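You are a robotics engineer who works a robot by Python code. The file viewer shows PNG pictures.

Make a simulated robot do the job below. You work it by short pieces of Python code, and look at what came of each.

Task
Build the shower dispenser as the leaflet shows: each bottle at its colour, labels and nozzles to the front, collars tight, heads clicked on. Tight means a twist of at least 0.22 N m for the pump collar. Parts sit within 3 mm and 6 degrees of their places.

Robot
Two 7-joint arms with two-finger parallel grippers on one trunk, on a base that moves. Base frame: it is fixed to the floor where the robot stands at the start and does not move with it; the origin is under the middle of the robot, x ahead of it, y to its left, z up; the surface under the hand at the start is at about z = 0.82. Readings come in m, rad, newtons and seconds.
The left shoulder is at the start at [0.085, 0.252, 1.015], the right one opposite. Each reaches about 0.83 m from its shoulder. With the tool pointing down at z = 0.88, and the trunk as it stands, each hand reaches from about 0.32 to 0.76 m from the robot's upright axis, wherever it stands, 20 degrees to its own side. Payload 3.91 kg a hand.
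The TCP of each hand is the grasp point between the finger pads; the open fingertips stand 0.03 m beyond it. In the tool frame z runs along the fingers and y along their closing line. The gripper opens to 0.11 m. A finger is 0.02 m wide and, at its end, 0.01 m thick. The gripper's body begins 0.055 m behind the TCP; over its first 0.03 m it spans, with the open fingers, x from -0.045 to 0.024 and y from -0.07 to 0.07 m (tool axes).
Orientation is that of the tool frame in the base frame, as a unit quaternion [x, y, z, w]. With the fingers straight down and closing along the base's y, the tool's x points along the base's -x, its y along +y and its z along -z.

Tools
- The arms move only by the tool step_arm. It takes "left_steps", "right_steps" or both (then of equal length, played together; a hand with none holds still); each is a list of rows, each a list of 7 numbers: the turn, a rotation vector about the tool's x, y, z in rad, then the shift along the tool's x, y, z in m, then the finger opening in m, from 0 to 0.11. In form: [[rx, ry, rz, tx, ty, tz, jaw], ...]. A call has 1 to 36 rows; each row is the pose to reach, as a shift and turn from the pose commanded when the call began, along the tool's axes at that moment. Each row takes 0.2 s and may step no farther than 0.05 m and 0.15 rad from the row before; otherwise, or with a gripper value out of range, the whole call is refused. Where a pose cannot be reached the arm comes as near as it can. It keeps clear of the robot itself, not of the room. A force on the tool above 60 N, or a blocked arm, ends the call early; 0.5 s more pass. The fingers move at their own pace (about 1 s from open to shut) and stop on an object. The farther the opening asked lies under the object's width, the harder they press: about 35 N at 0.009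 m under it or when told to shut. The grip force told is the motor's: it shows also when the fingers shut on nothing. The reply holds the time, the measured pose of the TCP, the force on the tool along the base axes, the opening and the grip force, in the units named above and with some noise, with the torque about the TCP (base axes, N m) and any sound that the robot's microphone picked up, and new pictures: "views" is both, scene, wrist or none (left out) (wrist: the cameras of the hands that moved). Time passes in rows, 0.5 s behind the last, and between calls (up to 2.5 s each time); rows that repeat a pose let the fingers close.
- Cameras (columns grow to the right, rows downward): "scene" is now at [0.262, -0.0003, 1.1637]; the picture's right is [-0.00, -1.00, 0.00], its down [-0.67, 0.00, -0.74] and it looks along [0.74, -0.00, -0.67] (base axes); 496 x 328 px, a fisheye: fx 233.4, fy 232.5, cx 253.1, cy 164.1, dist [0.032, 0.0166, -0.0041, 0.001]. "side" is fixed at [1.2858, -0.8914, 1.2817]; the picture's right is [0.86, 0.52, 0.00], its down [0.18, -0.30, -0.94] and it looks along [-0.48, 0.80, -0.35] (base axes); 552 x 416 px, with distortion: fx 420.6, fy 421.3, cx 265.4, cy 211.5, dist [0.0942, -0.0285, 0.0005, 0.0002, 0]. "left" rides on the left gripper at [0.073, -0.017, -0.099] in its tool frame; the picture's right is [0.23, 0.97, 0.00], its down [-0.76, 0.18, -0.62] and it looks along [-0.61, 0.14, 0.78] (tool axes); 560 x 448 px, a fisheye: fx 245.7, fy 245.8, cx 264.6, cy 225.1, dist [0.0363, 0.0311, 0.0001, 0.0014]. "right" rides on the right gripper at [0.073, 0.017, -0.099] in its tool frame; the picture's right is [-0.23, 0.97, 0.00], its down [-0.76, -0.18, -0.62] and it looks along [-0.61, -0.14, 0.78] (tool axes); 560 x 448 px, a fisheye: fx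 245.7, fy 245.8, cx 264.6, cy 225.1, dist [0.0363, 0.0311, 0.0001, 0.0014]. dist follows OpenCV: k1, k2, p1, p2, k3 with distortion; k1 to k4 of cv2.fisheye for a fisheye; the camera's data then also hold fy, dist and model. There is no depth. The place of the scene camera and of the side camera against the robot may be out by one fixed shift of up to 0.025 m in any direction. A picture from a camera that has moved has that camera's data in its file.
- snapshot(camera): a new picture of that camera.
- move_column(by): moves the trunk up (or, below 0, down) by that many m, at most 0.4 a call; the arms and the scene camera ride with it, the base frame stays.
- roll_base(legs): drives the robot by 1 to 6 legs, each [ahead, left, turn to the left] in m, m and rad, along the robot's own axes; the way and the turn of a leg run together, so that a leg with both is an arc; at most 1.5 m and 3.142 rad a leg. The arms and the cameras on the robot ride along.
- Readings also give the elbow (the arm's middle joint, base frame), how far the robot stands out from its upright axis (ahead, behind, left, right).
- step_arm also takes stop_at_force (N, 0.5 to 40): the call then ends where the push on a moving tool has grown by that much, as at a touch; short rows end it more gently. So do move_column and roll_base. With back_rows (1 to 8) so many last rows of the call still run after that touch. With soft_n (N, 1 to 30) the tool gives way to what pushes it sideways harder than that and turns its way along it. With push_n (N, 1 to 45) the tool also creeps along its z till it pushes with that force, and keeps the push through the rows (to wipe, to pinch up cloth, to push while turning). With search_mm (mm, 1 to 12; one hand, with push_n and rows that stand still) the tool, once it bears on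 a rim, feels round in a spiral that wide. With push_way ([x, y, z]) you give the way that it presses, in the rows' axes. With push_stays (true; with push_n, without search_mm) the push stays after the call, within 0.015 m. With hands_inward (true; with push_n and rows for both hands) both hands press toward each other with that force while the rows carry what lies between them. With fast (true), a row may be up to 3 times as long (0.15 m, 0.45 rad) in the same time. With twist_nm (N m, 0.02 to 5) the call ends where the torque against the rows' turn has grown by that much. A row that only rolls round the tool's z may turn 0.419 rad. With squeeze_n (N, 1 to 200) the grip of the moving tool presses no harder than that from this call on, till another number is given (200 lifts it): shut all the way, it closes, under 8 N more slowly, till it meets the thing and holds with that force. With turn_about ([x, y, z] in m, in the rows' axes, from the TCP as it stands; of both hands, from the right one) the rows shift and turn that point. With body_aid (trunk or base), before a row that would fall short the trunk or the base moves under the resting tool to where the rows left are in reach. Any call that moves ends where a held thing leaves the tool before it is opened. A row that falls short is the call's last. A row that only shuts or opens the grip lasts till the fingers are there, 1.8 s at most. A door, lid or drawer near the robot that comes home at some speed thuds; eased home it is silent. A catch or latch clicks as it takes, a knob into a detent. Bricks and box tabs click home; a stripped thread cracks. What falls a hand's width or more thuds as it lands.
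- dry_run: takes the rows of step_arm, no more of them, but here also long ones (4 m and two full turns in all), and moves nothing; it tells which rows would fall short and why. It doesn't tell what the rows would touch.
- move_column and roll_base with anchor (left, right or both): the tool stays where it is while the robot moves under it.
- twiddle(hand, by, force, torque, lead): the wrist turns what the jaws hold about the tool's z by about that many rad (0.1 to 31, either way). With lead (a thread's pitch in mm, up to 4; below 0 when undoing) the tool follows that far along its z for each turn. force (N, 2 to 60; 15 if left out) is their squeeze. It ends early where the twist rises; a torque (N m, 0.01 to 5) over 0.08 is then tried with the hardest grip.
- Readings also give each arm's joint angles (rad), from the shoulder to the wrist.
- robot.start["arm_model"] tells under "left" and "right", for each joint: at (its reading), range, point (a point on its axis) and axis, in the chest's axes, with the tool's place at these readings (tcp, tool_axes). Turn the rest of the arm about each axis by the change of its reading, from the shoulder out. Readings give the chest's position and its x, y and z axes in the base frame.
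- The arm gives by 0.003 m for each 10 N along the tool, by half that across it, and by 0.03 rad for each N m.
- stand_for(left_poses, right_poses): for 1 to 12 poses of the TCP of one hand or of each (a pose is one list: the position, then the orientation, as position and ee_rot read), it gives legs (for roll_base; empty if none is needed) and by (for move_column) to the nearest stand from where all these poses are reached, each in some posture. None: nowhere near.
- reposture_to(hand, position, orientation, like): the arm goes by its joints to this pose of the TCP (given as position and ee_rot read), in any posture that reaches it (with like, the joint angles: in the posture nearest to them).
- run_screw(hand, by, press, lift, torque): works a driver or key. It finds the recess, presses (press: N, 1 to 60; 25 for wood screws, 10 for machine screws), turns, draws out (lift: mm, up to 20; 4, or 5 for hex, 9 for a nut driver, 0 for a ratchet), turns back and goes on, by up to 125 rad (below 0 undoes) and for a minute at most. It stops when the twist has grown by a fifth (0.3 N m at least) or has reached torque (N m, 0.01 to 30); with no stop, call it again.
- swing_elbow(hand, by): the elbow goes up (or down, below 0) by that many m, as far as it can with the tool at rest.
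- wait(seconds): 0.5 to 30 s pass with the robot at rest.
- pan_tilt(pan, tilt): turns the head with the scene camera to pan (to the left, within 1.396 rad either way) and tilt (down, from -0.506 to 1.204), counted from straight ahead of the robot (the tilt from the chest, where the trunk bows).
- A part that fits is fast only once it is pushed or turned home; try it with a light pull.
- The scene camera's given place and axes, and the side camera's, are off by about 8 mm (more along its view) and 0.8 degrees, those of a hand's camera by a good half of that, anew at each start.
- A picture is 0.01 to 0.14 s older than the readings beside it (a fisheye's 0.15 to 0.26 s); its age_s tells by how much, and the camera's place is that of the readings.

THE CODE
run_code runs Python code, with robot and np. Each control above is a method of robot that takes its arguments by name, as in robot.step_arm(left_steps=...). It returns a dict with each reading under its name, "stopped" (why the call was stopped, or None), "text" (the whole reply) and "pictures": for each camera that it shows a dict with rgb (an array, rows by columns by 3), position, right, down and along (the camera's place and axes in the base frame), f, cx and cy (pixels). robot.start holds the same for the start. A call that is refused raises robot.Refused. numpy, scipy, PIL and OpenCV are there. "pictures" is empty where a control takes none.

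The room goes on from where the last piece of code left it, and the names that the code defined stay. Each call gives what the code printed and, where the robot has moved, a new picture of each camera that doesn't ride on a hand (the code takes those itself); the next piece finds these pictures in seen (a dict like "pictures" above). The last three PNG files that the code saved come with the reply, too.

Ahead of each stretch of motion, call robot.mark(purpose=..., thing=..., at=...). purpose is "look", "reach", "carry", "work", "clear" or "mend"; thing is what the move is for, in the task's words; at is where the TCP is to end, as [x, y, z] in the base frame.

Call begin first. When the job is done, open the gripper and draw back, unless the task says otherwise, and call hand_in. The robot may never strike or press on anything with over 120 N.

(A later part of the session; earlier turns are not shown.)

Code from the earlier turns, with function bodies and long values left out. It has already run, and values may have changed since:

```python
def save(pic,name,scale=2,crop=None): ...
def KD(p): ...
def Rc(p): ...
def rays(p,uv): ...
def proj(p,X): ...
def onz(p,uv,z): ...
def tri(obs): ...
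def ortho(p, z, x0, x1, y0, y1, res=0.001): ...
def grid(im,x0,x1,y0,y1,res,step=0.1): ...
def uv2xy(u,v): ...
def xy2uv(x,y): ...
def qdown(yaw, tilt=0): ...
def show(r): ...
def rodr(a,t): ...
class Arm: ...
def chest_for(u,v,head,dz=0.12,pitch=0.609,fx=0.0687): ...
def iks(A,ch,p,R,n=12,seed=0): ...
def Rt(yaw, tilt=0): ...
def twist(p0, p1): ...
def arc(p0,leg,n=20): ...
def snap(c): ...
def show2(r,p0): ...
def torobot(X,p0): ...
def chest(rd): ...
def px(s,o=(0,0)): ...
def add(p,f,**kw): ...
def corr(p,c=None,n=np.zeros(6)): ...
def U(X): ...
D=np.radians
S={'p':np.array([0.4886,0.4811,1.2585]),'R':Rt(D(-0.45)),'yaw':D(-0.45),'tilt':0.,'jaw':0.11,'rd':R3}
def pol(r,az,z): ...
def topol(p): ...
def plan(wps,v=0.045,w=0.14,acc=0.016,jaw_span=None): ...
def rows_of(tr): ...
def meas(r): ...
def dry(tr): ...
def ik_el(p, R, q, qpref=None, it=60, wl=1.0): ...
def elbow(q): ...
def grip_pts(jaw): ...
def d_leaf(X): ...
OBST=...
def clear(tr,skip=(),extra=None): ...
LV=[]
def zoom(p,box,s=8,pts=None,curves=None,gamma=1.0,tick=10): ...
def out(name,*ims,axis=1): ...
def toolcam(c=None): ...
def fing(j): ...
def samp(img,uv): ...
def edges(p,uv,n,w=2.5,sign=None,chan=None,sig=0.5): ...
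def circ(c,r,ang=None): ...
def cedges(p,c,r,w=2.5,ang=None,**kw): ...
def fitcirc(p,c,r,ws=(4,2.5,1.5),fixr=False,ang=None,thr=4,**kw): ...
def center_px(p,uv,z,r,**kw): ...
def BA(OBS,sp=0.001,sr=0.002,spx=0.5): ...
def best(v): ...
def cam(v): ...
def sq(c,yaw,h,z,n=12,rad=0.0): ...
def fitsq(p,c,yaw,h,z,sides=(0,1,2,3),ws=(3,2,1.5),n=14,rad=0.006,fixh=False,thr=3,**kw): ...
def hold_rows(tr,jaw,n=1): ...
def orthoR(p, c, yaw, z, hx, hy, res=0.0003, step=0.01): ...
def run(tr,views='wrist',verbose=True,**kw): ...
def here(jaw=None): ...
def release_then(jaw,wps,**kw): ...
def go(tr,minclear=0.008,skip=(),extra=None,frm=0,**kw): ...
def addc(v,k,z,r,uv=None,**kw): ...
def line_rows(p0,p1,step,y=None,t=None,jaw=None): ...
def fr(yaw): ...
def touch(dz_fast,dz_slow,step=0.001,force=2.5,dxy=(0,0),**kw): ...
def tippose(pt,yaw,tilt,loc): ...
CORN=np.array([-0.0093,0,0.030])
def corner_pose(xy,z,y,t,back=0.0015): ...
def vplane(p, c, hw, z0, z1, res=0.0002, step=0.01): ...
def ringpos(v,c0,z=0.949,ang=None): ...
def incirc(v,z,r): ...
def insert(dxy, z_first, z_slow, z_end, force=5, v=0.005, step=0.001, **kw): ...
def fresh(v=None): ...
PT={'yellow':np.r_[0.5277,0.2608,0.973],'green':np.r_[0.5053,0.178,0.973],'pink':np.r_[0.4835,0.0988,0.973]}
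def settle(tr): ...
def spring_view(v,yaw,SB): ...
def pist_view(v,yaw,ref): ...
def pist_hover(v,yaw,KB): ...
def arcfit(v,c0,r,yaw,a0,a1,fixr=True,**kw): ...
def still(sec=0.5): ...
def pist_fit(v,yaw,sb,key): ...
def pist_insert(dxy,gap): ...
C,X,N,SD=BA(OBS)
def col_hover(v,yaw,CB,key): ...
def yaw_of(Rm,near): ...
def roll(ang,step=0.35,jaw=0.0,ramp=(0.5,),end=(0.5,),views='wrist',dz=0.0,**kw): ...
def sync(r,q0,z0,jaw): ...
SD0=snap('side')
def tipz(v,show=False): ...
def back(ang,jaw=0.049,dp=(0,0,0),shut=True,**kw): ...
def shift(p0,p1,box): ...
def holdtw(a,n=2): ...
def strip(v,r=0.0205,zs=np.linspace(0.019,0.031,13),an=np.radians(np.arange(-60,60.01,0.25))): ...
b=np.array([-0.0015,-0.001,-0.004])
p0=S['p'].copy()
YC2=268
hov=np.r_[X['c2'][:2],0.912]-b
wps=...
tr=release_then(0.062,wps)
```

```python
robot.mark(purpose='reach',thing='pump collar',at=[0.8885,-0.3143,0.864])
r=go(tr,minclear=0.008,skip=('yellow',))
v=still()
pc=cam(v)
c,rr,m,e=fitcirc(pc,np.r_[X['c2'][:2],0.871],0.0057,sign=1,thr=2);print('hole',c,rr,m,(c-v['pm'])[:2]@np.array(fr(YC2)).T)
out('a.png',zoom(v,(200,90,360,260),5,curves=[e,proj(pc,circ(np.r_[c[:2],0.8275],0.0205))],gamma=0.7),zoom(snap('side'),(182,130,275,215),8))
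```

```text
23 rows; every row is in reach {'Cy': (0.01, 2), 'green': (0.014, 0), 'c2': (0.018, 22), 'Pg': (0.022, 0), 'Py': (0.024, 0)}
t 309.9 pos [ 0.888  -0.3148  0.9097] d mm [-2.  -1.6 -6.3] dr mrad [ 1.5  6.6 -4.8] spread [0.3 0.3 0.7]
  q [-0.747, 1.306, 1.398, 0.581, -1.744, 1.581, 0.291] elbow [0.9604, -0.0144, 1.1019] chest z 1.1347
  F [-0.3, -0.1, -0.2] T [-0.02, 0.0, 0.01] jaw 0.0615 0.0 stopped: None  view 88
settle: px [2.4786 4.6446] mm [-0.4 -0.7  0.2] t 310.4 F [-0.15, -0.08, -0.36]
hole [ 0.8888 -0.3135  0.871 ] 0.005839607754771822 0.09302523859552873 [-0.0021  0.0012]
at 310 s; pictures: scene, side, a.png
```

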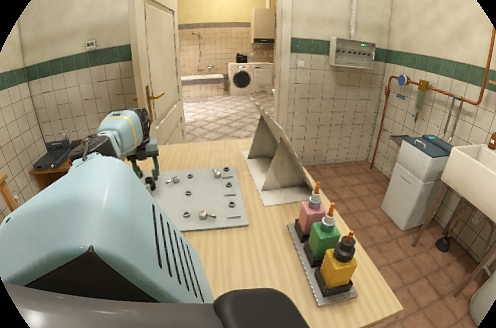

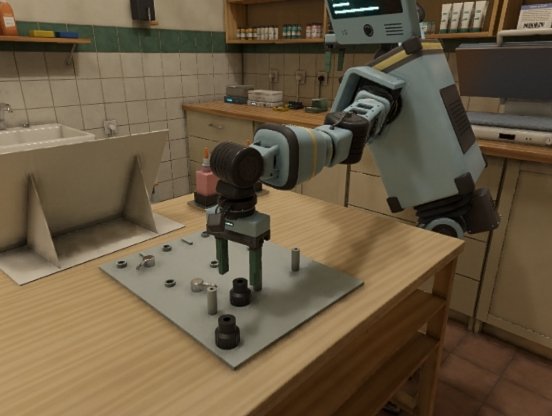

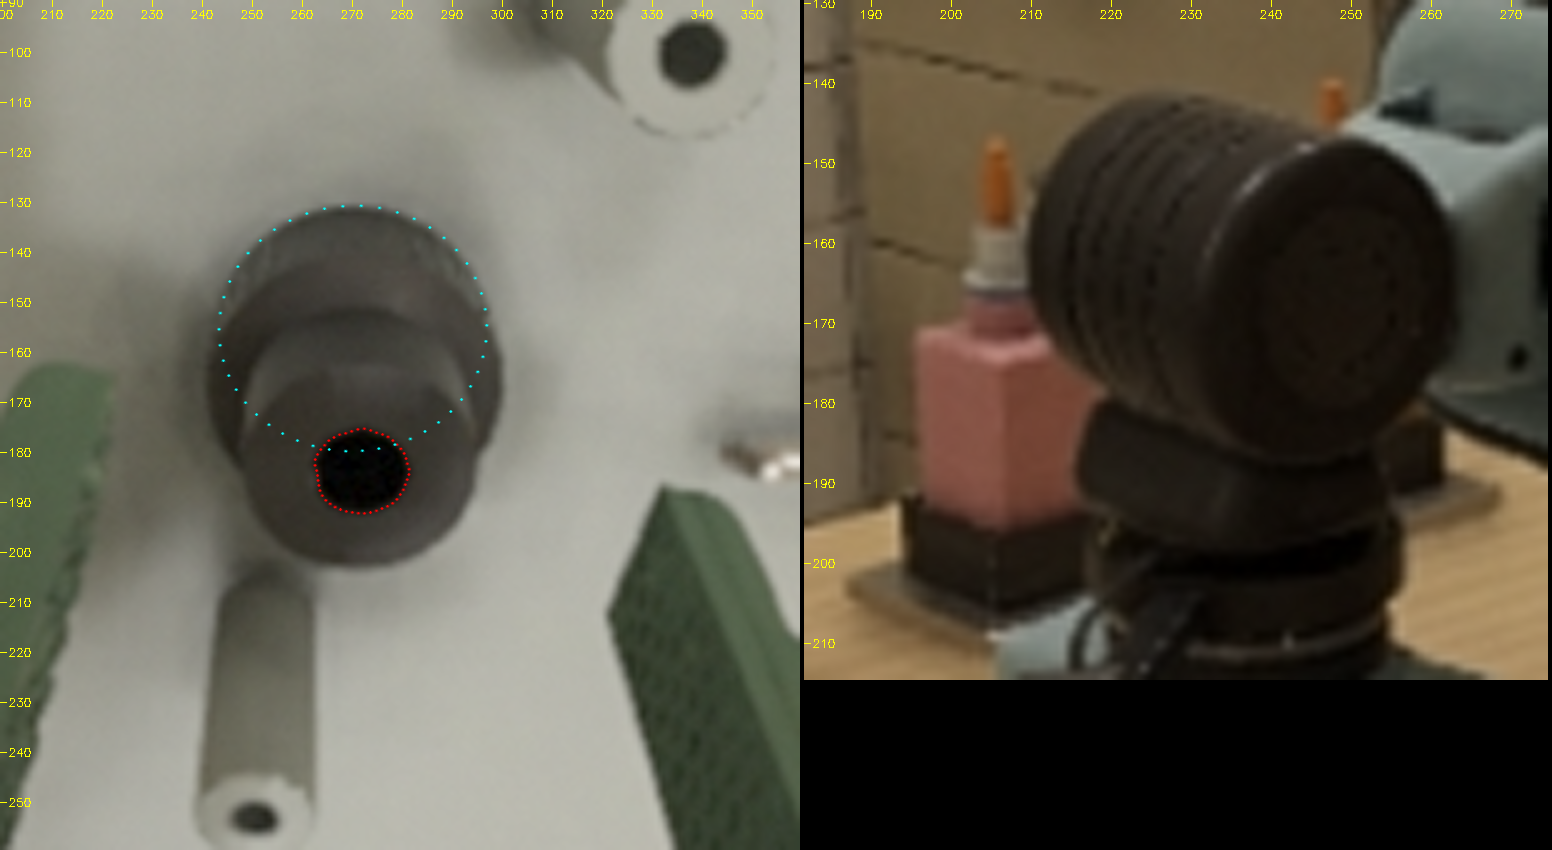

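```python
g=np.r_[c[:2],0.8627]-S['bias']
tr=plan([(np.r_[g[:2],S['p'][2]-0.015],YC2,0,0.062),(g,YC2,0,0.062)],v=0.014,acc=0.008)
tr=hold_rows(tr,0.0)
r=go(tr,minclear=0.003,skip=('c2',),squeeze_n=25)
v=LV[-1];pc=cam(v)
CB=np.array([0,0,v['pm'][2]-0.8275])
sb=v['pm']+v['Rm']@CB
ch,rh,mh,eh=fitcirc(pc,sb+[0,0,0.0435],0.0057,sign=1,thr=2);print('CB',CB,'hole',(ch-sb)[:2]@np.array(fr(YC2)).T,rh,mh)
out('a.png',zoom(v,(200,110,350,280),5,curves=[eh],gamma=0.7))
```

```text
7 rows; every row is in reach {'tray': (0.013, 6), 'z2': (0.015, 5), 'post2': (0.032, 6), 'post3': (0.043, 0), 'h2': (0.048, 3)}
t 313.1 pos [ 0.8877 -0.3137  0.8615] d mm [-3.5 -2.5 -7.2] dr mrad [-1.4  5.4 -4.6] spread [0.7 1.1 0.9]
  q [-0.607, 1.299, 1.117, 0.552, -1.639, 1.468, 0.281] elbow [0.9586, -0.0128, 1.0843] chest z 1.1347
  F [-0.8, -0.4, -0.3] T [0.01, 0.0, 0.0] jaw 0.0401 22.5 stopped: None  view 90
CB [0.    0.    0.034] hole [-0.0004  0.    ] 0.005913251199313107 0.07824005315966343
at 313 s; pictures: scene, side, a.png
```

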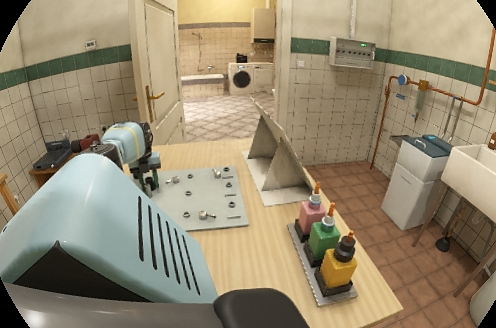

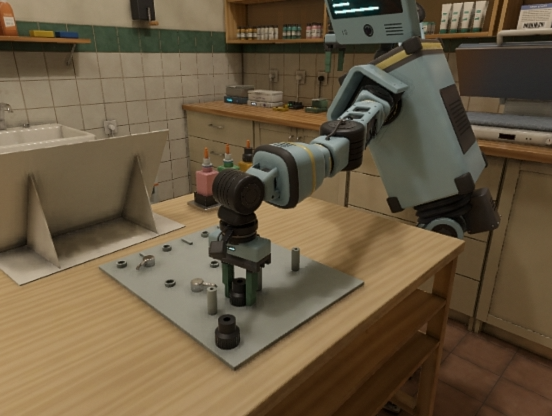

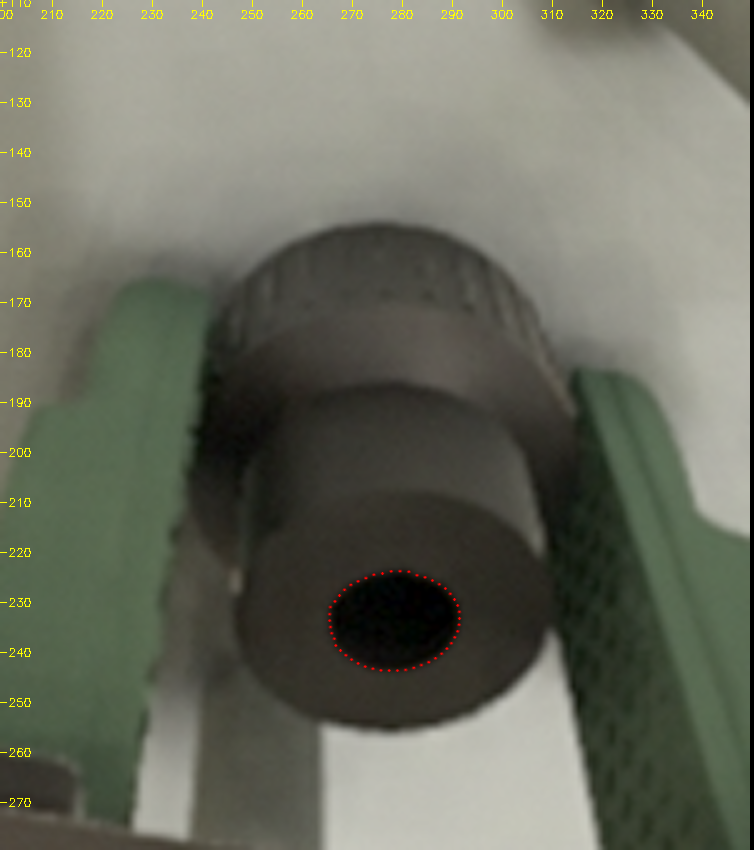

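```python
OBST.pop('c2',None)
COL=np.array([[0.0205*np.cos(a),0.0205*np.sin(a),CB[2]] for a in np.arange(0,6.28,0.785)])
b=np.array([-0.0014,-0.001,-0.0047]);p0=S['p'].copy();YG=300
hov=np.r_[PT['green'][:2]+[-0.0003,0.0003],1.009+CB[2]]-b
wps=[(p0+[0,0,0.03],268,0,0),(p0+[-0.012,0.012,0.075],268,0,0),(np.array([0.77,-0.13,1.02]),275,0,0),(np.array([0.62,0.07,1.066]),290,0,0),(hov+[0.022,-0.016,0.012],299,0,0),(hov,YG,0,0)]
tr=plan(wps)
print(len(tr),dry(tr),clear(tr[3:],extra=COL))
robot.mark(purpose='carry',thing='pump collar',at=[0.5055,0.1785,0.976])
r=go(tr,minclear=0.005,extra=COL,frm=3)
v=still()
print(r['text'].split('\n')[15:18])
sb,ch,cs=col_hover(v,YG,CB,'green')
```

```text
20 every row is in reach {'Pg': (0.011, 16), 'Pp': (0.048, 15), 'post2': (0.054, 0), 'Cy': (0.057, 16), 'Py': (0.06, 16)}
20 rows; every row is in reach {'Pg': (0.011, 16), 'Pp': (0.048, 15), 'post2': (0.054, 0), 'Cy': (0.057, 16), 'Py': (0.06, 16)}
t 317.6 pos [0.5041 0.178  1.0436] d mm [-2.5 -1.5 -4.1] dr mrad [ 1.4  2.9 -4. ] spread [1.  0.1 0.7]
  q [-0.759, 1.955, 1.463, 1.822, -1.4, 1.733, 2.742] elbow [0.7671, 0.0176, 1.1765] chest z 1.1412
  F [-0.7, -0.4, 0.2] T [0.02, 0.01, 0.0] jaw 0.0401 22.6 stopped: None  view 91
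settle: px [-0.2603 -0.3772] mm [ 0.2  0.1 -0.3] t 318.1 F [0.13, 0.49, 0.07]
['right_joint angles: [0.131, 2.478, 0.93, 1.88, -0.668, 1.592, -2.232]', 'right_elbow: [0.8052, 1.002, 1.3847]', "left joints allow a turn about the tool's z of: [5.76, -0.175]"]
hole [-0.0002 -0.0001] 0.005887566285090601 0.11016428516885755
skirt [-0.0004  0.0001] 0.060954297920595965
map [0.0006 0.0012]
at 318 s; pictures: scene, side, a.png
```

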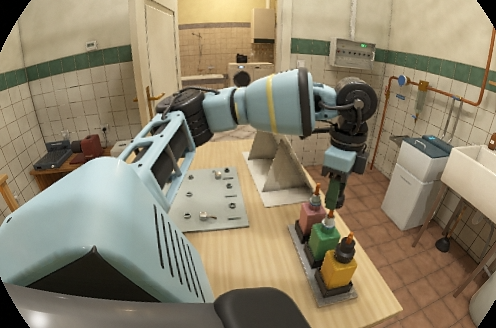

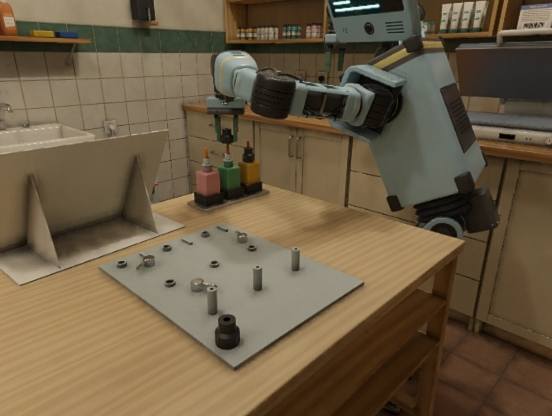

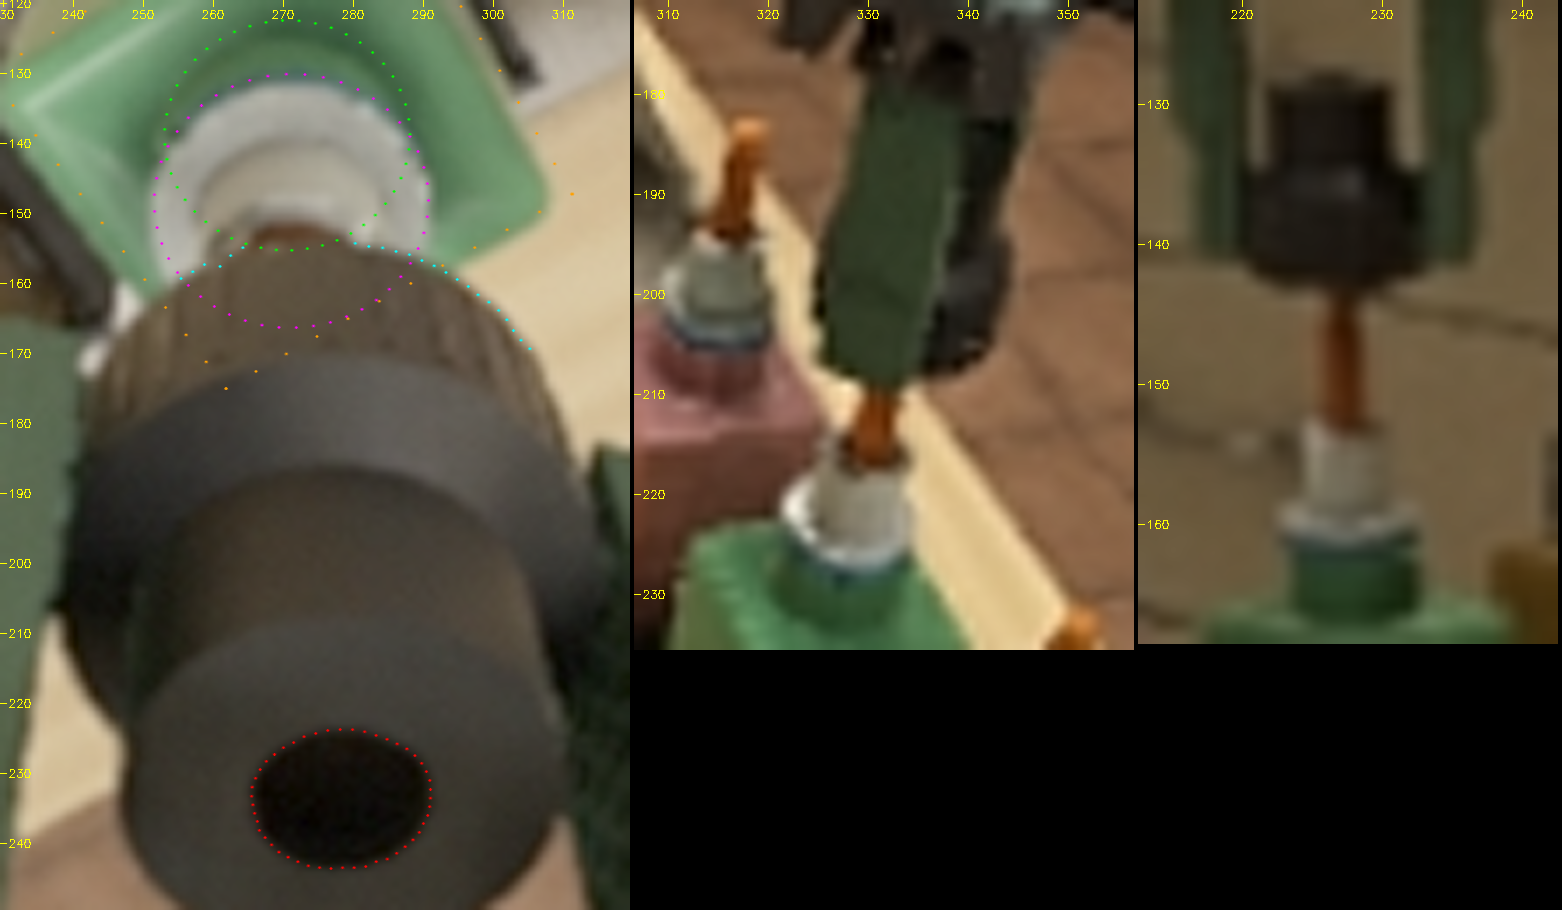

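```python
dxy=np.array(fr(YG)).T@np.array([0.0002,0.0012])
r=insert(dxy,1.028,0.998,0.968,force=6,step=0.0015)
print('zb',S['pm'][2]-CB[2])
v=LV[-1]
out('a.png',zoom(v,(200,110,350,280),5,gamma=0.7),zoom(snap('scene'),(302,185,352,252),10),zoom(snap('side'),(212,135,242,175),16))
```

```text
t 323.7 pos [0.5051 0.1781 0.9817] d mm [-2.7 -1.9  9.3] dr mrad [ 0.7  2.4 -5. ] spread [0.9 0.9 1.1]
  q [-0.827, 1.93, 1.367, 1.869, -1.47, 1.587, 2.747] elbow [0.7703, 0.0151, 1.1617] chest z 1.1411
  F [0.0, -0.4, 0.9] T [-0.04, 0.01, -0.04] jaw 0.0401 22.6 stopped: stopped in row 26 (left hand): the force on the tool changed by as much as was asked; the commanded pose now lies on the row's line, as far along as the tool got  view 93
zb 0.947629483043814
at 324 s; pictures: scene, side, a.png
```

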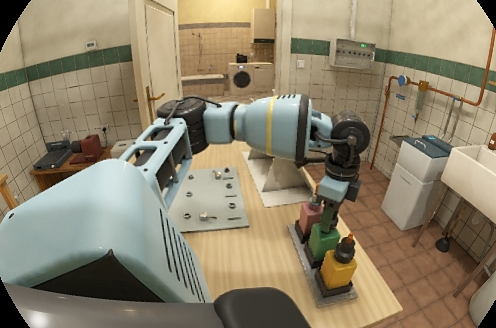

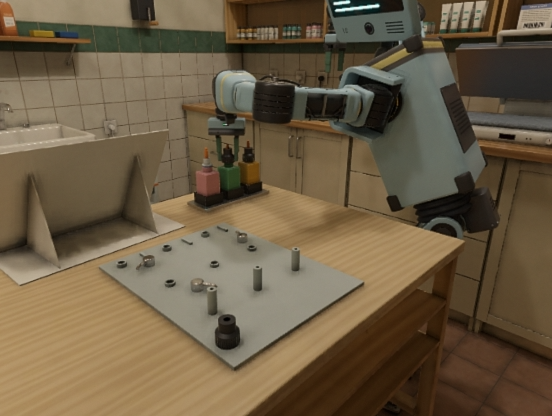

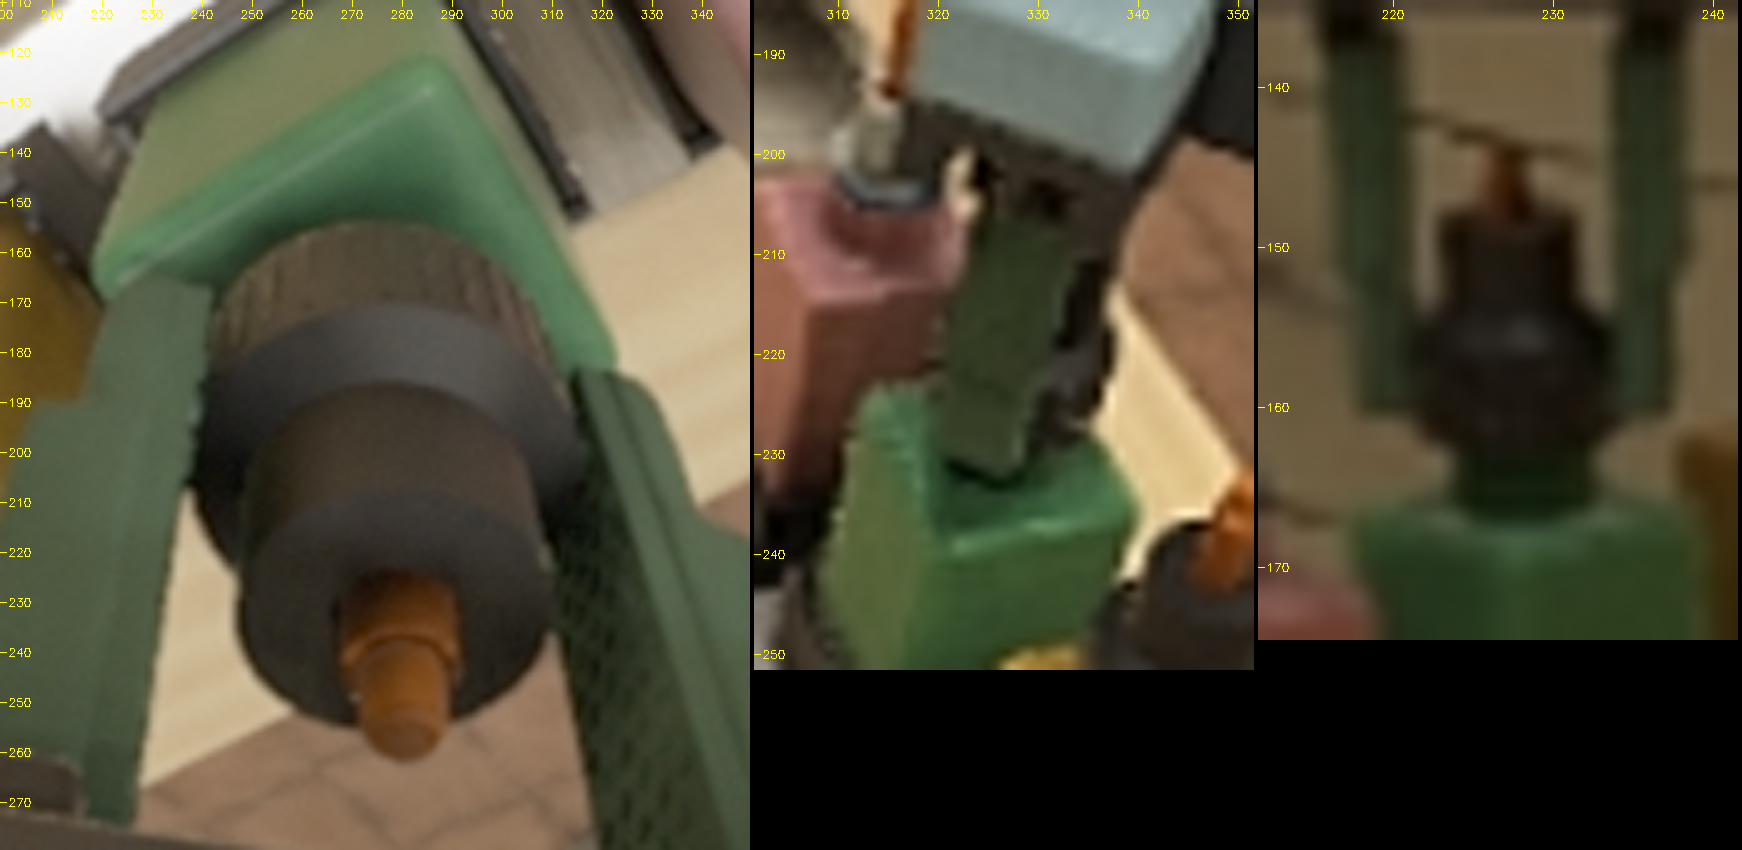

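```python
def toolortho(v,zt,yawb,half=0.045):
    # ortho view of the plane zt below the TCP, centred on the tool axis, in the bottle's axes
    c=v['pm']+v['Rm']@np.array([0,0,zt]);return orthoR(cam(v),c,yawb,c[2],half,half,0.00012,0.005)
v=still()
def tip_tool(v,uv):
    pc=cam(v);zs=np.linspace(-0.04,-0.01,301);P=v['pm']+np.array([v['Rm']@np.array([-0.0004,0,z]) for z in zs]);e=np.abs(proj(pc,P)[:,1]-uv[1]);return zs[e.argmin()],P[e.argmin()]
print(tip_tool(LV[76],(281,261.8)),tip_tool(v,(281,256.0)))
out('a.png',toolortho(LV[76],LV[76]['pm'][2]-0.926,345.2),toolortho(v,v['pm'][2]-0.926,345.2))
out('b.png',zoom(LV[76],(250,205,310,280),11,gamma=0.7),zoom(v,(250,205,310,280),11,gamma=0.7))
```

```text
settle: px [ 0.0065 -0.2049] mm [-0.1  0.   0. ] t 324.2 F [0.31, -0.15, 0.94]
(np.float64(-0.0264), array([0.5279, 0.2612, 1.0029])) (np.float64(-0.023100000000000002), array([0.5049, 0.1784, 1.0048]))
at 324 s; pictures: scene, side, a.png, b.png
```

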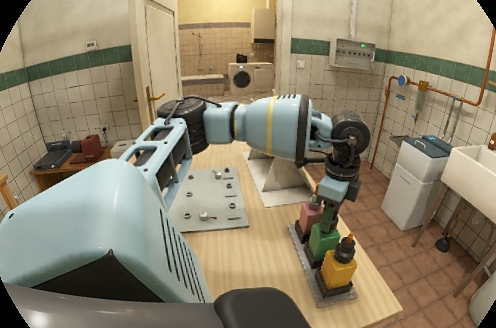

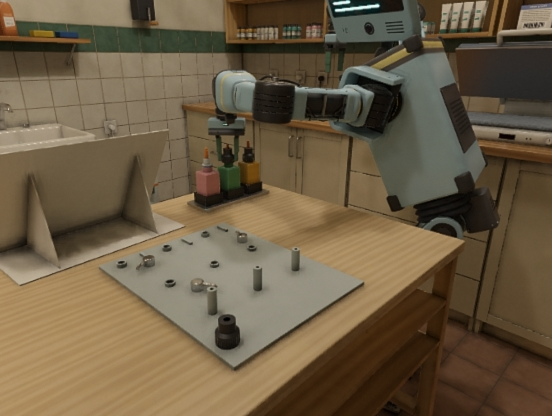

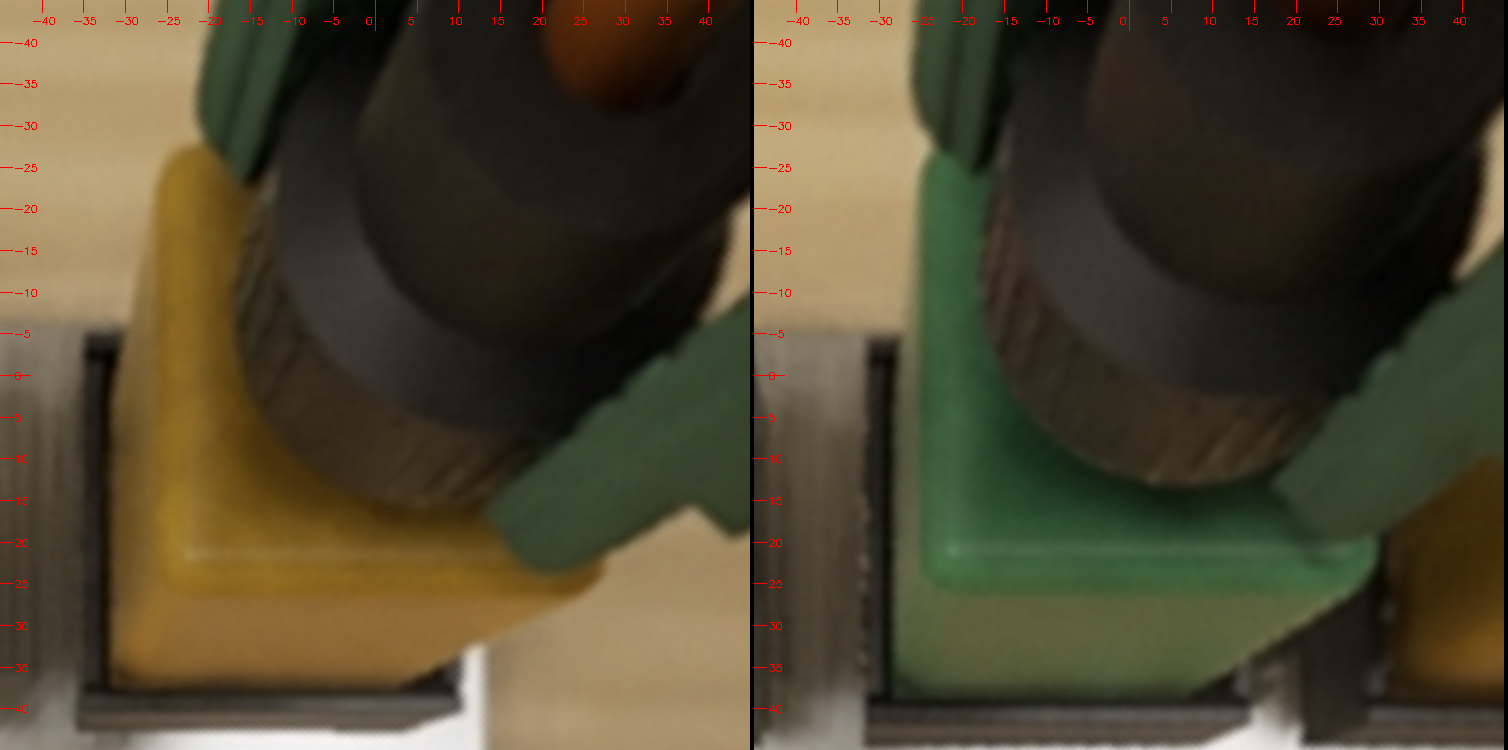

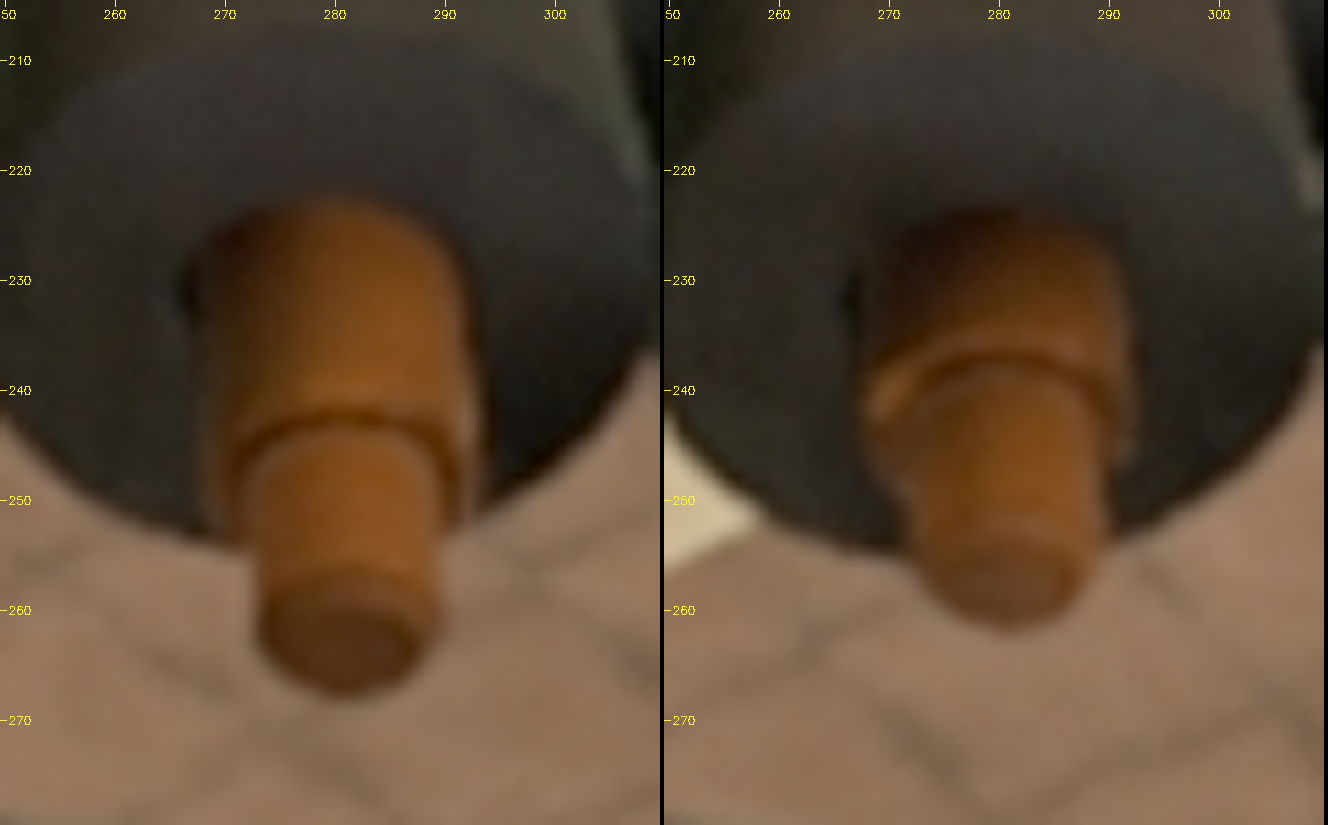

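```python
dxy=np.array(fr(345.2)).T@np.array([0.0002,0.0015])
g=S['p']+np.r_[dxy,0.0]
tr=line_rows(S['p'],g,0.0008)+line_rows(g,g-[0,0,0.010],0.001)
r=run(tr,stop_at_force=6)
print('zb',S['pm'][2]-CB[2])
v=LV[-1]
out('a.png',toolortho(v,v['pm'][2]-0.926,345.2),zoom(v,(250,205,310,280),10,gamma=0.7))
```

```text
t 327.0 pos [0.5059 0.1798 0.9753] d mm [-2.4 -1.5 -0.7] dr mrad [-0.9  2.1 -5.2] spread [0.5 0.8 0.4]
  q [-0.805, 1.934, 1.312, 1.876, -1.47, 1.555, 2.751] elbow [0.7684, 0.0131, 1.1662] chest z 1.1417
  F [-0.7, 0.0, -0.5] T [-0.05, -0.02, -0.01] jaw 0.0401 23.2 stopped: stopped in row 12 (left hand): the force on the tool changed by as much as was asked; the commanded pose now lies on the row's line, as far along as the tool got  view 95
zb 0.9412400275052689
at 327 s; pictures: scene, side, a.png
```

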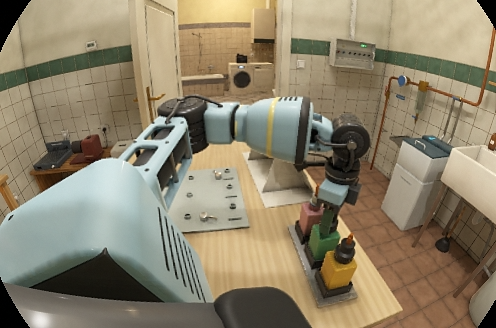

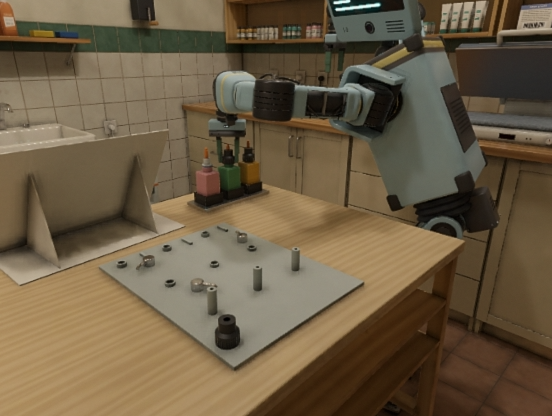

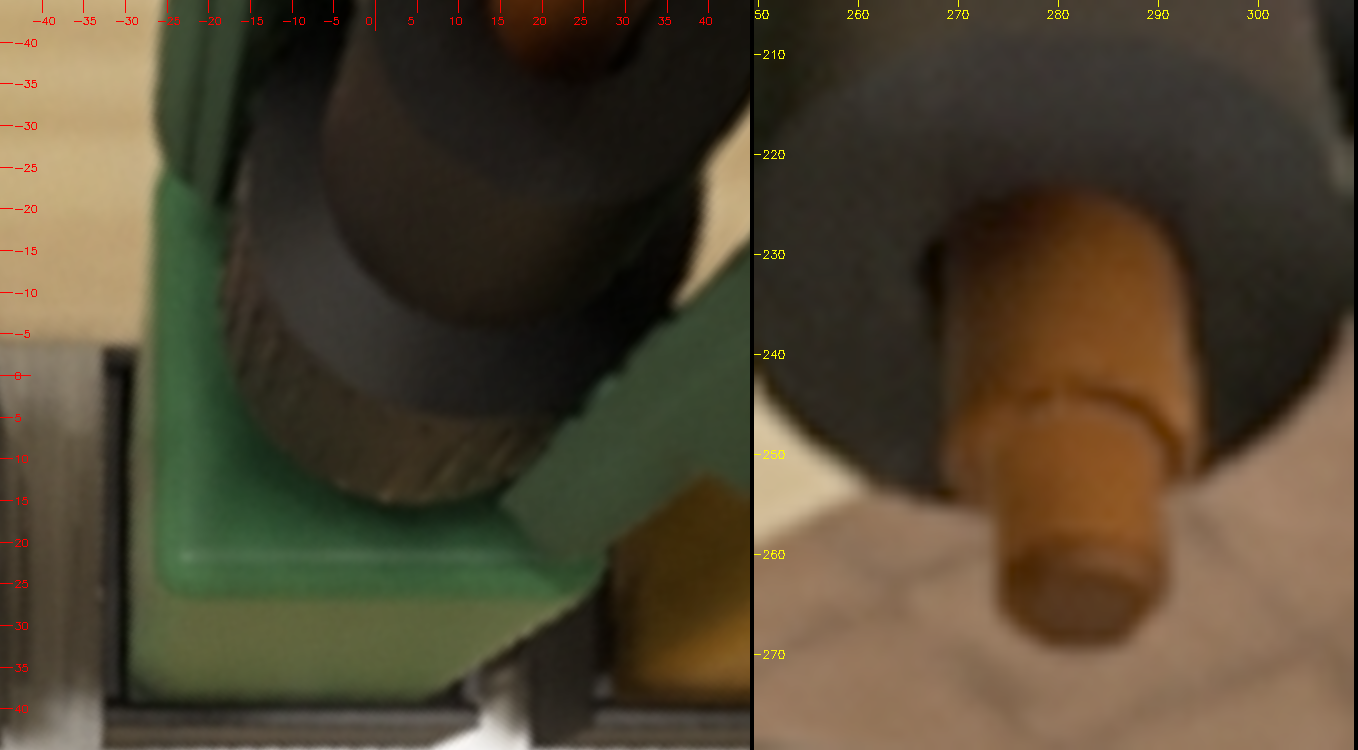

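```python
robot.mark(purpose='work',thing='pump collar',at=[0.5059,0.180,0.968])
def three(first=5.55):
    tot=0
    for k in range(3):
        if k: back(5.6,dp=(0,0,0.001))
        y0=S['yaw'];r=roll(first if k==0 else 5.6,step=0.33,push_n=4,twist_nm=0.15,squeeze_n=14);tot+=y0-S['yaw']
        if r['stopped']: break
    return tot
tot=three();print('total',tot)
v=LV[-1]
out('a.png',zoom(v,(230,140,330,300),5,gamma=0.7),zoom(snap('side'),(212,135,242,175),16))
```

```text
18 every row is in reach
t 331.5 pos [0.5059 0.1803 0.9744] yaw -18.4 turned 5.56 dz mm -0.88 q [-0.614, 1.96, 1.072, 1.878, -1.419, 1.468, -2.812]
  F [-0.9, 0.0, 2.6] T [-0.05, 0.11, 0.05] jaw 0.0408 14.6 stopped: None
{"left joints allow a turn about the tool's z of": [0.175, -5.76], 'stops so far': 1}
17 every row is in reach
t 335.9 pos [0.5066 0.1793 0.9736] yaw 303.0 turned -5.61 dz mm -0.85 q [-0.483, 1.995, 0.888, 1.878, -1.372, 1.393, 2.786]
  F [0.1, 1.2, -0.3] T [0.01, 0.03, 0.01] jaw 0.0404 12.6 stopped: None
{"left joints allow a turn about the tool's z of": [5.76, -0.175], 'stops so far': 1}
18 every row is in reach
t 340.3 pos [0.5067 0.1801 0.9721] yaw -18.3 turned 5.61 dz mm -1.48 q [-0.476, 2.004, 0.873, 1.878, -1.372, 1.384, -2.82]
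  F [0.9, -1.6, 2.7] T [0.01, 0.06, 0.07] jaw 0.0406 13.3 stopped: None
{"left joints allow a turn about the tool's z of": [0.175, -6.109], 'stops so far': 1}
17 every row is in reach
t 344.8 pos [0.5065 0.1801 0.9718] yaw 302.6 turned -5.60 dz mm -0.27 q [-0.222, 2.147, 0.499, 1.878, -1.213, 1.189, 2.716]
  F [-0.1, -1.2, -0.2] T [-0.01, 0.0, 0.04] jaw 0.0406 12.7 stopped: None
{"left joints allow a turn about the tool's z of": [5.76, -0.524], 'stops so far': 1}
18 every row is in reach
t 349.2 pos [0.5073 0.1799 0.9692] yaw -18.2 turned 5.60 dz mm -2.60 q [-0.393, 2.032, 0.757, 1.878, -1.332, 1.328, -2.834]
  F [-1.1, 0.6, 3.5] T [0.11, -0.02, 0.06] jaw 0.0406 12.7 stopped: None
{"left joints allow a turn about the tool's z of": [0.175, -6.109], 'stops so far': 1}
total 16.76433516544036
at 349 s; pictures: scene, side, a.png
```

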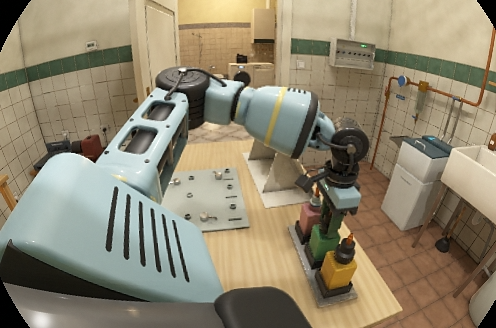

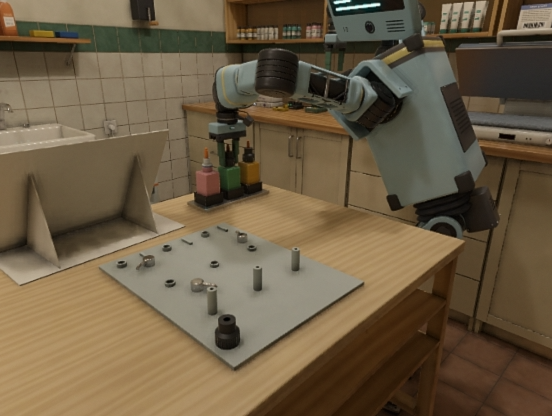

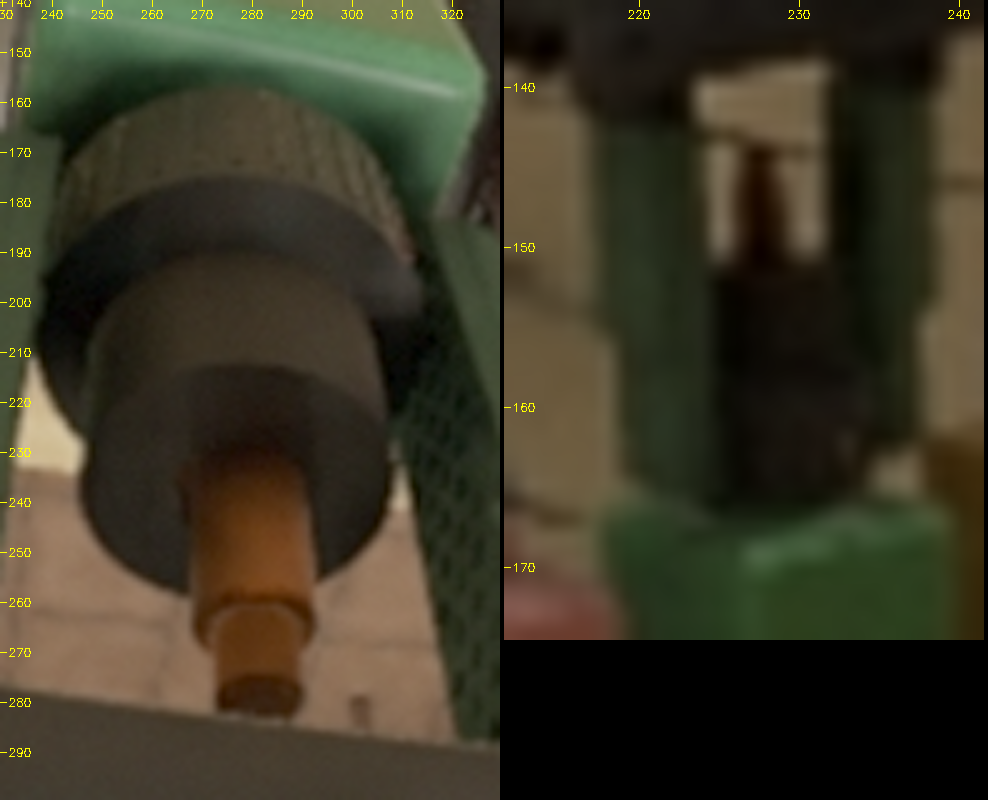

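```python
def last_stroke(fast=(0.15,0.3,0.3,0.3,0.3,0.2,0.12,0.08),slow=0.045,tw=0.3):
    a=np.cumsum(list(fast)+[slow]*(36-len(fast)));rows=[[0,0,float(x),0,0,0,0.0] for x in a]
    assert 'every row' in robot.dry_run(left_steps=rows)['text']
    q0=S['rd']['left_joint angles'][6];z0=S['pm'][2]
    r=robot.step_arm(left_steps=rows,views='wrist',push_n=3,twist_nm=tw,squeeze_n=16);return sync(r,q0,z0,0.0)
r=back(5.3,dp=(0,0,0.0012),squeeze_n=16)
r=last_stroke()
SD1=snap('side');print('side far end',shift(SD0,SD1,(185,190,225,215)),'near end',shift(SD0,SD1,(245,183,272,200)))
out('a.png',zoom(LV[-2],(200,100,350,300),4,gamma=0.7),zoom(LV[-1],(200,100,350,300),4,gamma=0.7),zoom(SD1,(212,135,262,175),14))
```

```text
16 every row is in reach
t 353.9 pos [0.5064 0.1795 0.9703] yaw 285.8 turned -5.31 dz mm 1.12 q [-0.113, 2.325, 0.253, 1.874, -1.03, 1.0, 2.321]
  F [-0.4, -0.2, 0.1] T [-0.03, -0.02, -0.01] jaw 0.0398 14.0 stopped: None
{"left joints allow a turn about the tool's z of": [5.411, -0.873], 'stops so far': 1}
t 359.4 pos [0.5062 0.18   0.9694] yaw 154.9 turned 2.28 dz mm -0.96 q [-0.229, 2.145, 0.503, 1.881, -1.227, 1.183, 0.148]
  F [-0.6, 0.3, 0.9] T [-0.06, 0.06, 0.0] jaw 0.0397 13.5 stopped: stopped in row 21 (left hand): the torque grew by the amount asked; the commanded pose is now the measured one
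{"left joints allow a turn about the tool's z of": [3.142, -3.142], 'stops so far': 1, 'stopped in row 21 (left hand)': 'the torque grew by the amount asked; the commanded pose is now the measured one'}
side far end [-0.08 -0.17] near end [ 0.03 -0.02]
at 359 s; pictures: scene, side, a.png
```

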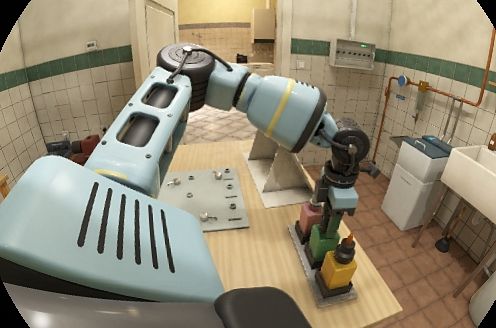

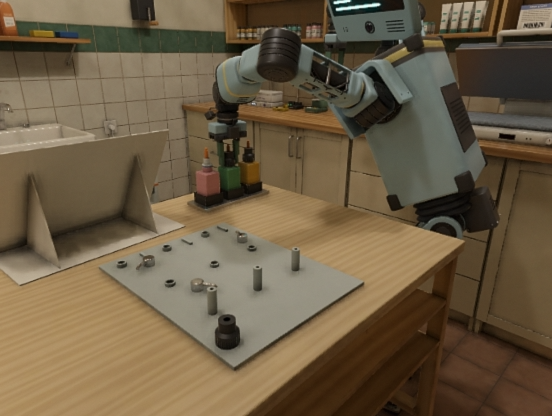

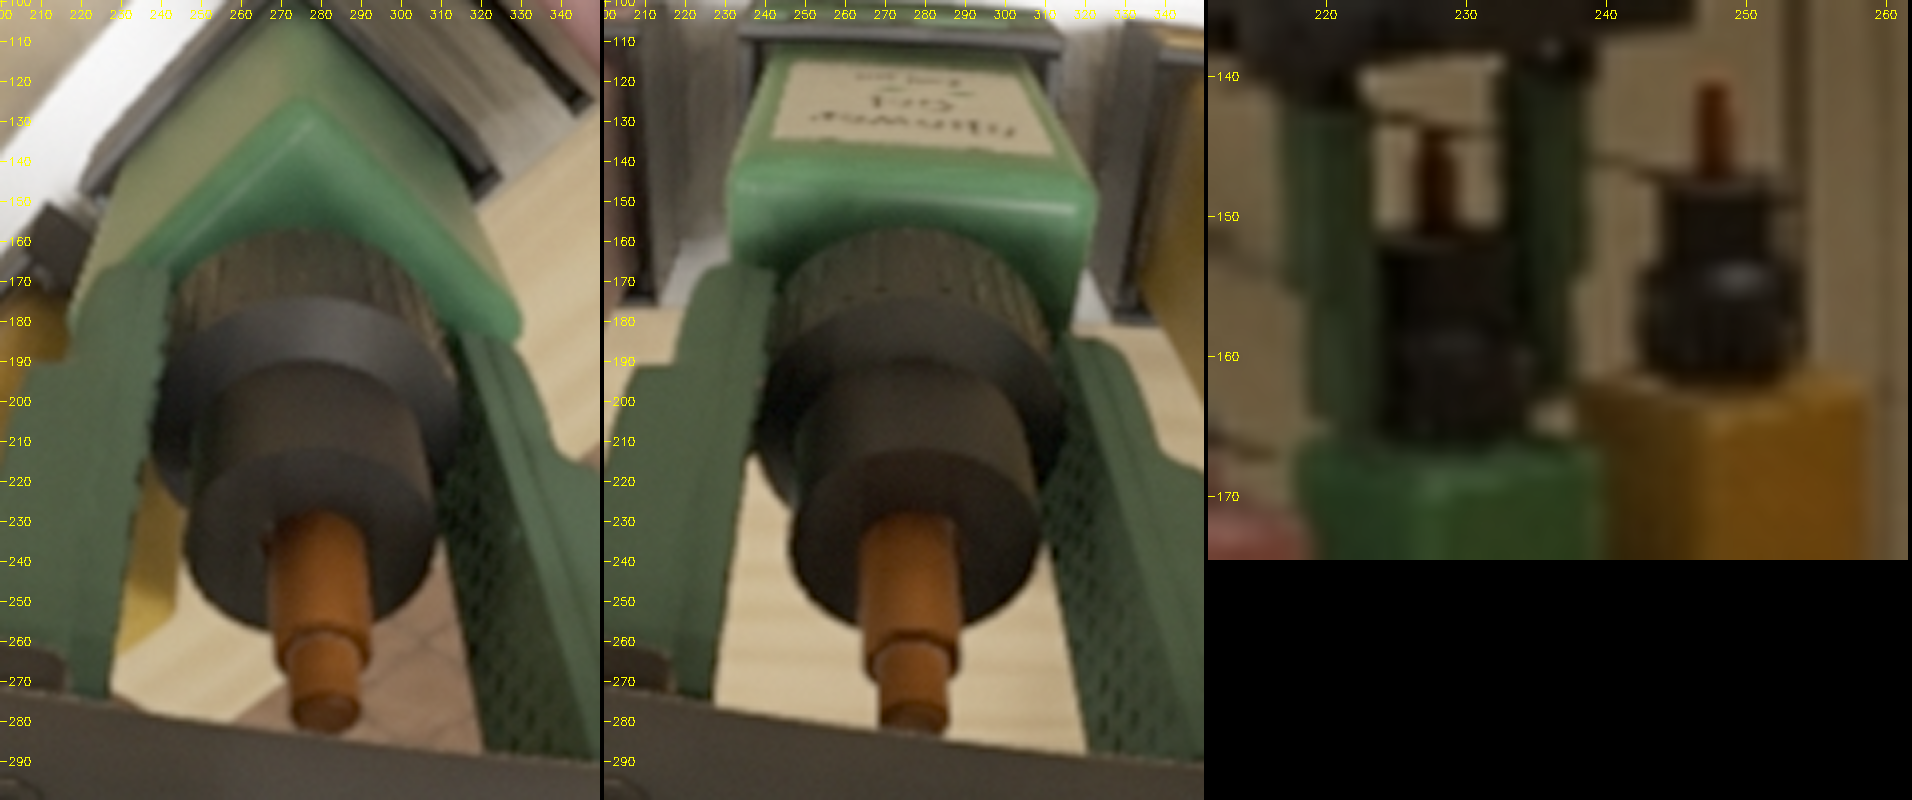

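```python
AX={'yellow':np.array([0.5277,0.2622]),'green':np.array([0.5064,0.1799])}
OBST['Pg']=(AX['green'],0.006,1.003);OBST['Cg']=(AX['green'],0.0205,0.978)
b=np.array([-0.003,-0.002,-0.007]);p0=S['p'].copy();Y3=272
for t in (16,18,20,22,24,26):
    gp=tippose(np.r_[X['c3'][:2],0.8275+0.003+0.01*np.sin(D(t))],Y3,t,[0,0,0.03])
    tr=[(p0+[0,0,0.09],S['R'],0.06,S['yaw'],0),(pol(0.48,240,1.05),Rt(D(230),0),0.06,0,0),(gp-b+[0,0,0.05],Rt(D(Y3),D(t)),0.06,0,0),(gp-b,Rt(D(Y3),D(t)),0.06,0,0)]
    q,e=ik_el(gp,Rt(D(Y3),D(t)),[-0.607,1.299,1.117,0.552,-1.639,1.468,0.281])
    print(t,gp,dry(tr)[:120],np.round(q,2),e)
```

```text
16 [ 0.9392 -0.4163  0.8621] left hand would fall short: row 3, 4 (row 3: the arm is stretched; short by 0.056 m and 0.105 rad; no clear posture reac [-0.49  1.45  0.02  0.18 -0.66  1.    0.06] 0.03458917130150475
18 [ 0.9391 -0.4153  0.8621] left hand would fall short: row 3, 4 (row 3: the arm is stretched; short by 0.045 m and 0.087 rad; no clear posture reac [-0.47  1.44  0.13  0.18 -0.79  0.99  0.07] 0.028918658870316263
20 [ 0.9391 -0.4143  0.8621] left hand would fall short: row 3, 4 (row 3: the arm is stretched; short by 0.034 m and 0.07 rad; no clear posture reach [-0.45  1.43  0.24  0.19 -0.93  0.97  0.09] 0.02331050017869533
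22 [ 0.939  -0.4133  0.8621] left hand would fall short: row 3, 4 (row 3: the arm is stretched; short by 0.023 m and 0.035 rad; no clear posture reac [-0.4   1.41  0.38  0.19 -1.13  0.96  0.1 ] 0.017770176033051675
24 [ 0.939  -0.4123  0.862 ] left hand would fall short: row 3, 4 (row 3: the arm is stretched; short by 0.012 m and 0.017 rad; no clear posture reac [-0.33  1.38  0.56  0.19 -1.4   0.95  0.11] 0.012299350536051742
26 [ 0.939  -0.4114  0.8618] left hand would fall short: row 4 (row 4: the arm is stretched; short by 0.026 m and 0.0 rad; the last pose is in reach  [-0.23  1.36  0.76  0.19 -1.69  0.96  0.11] 0.006904108388716985
at 359 s; pictures: scene, side
```

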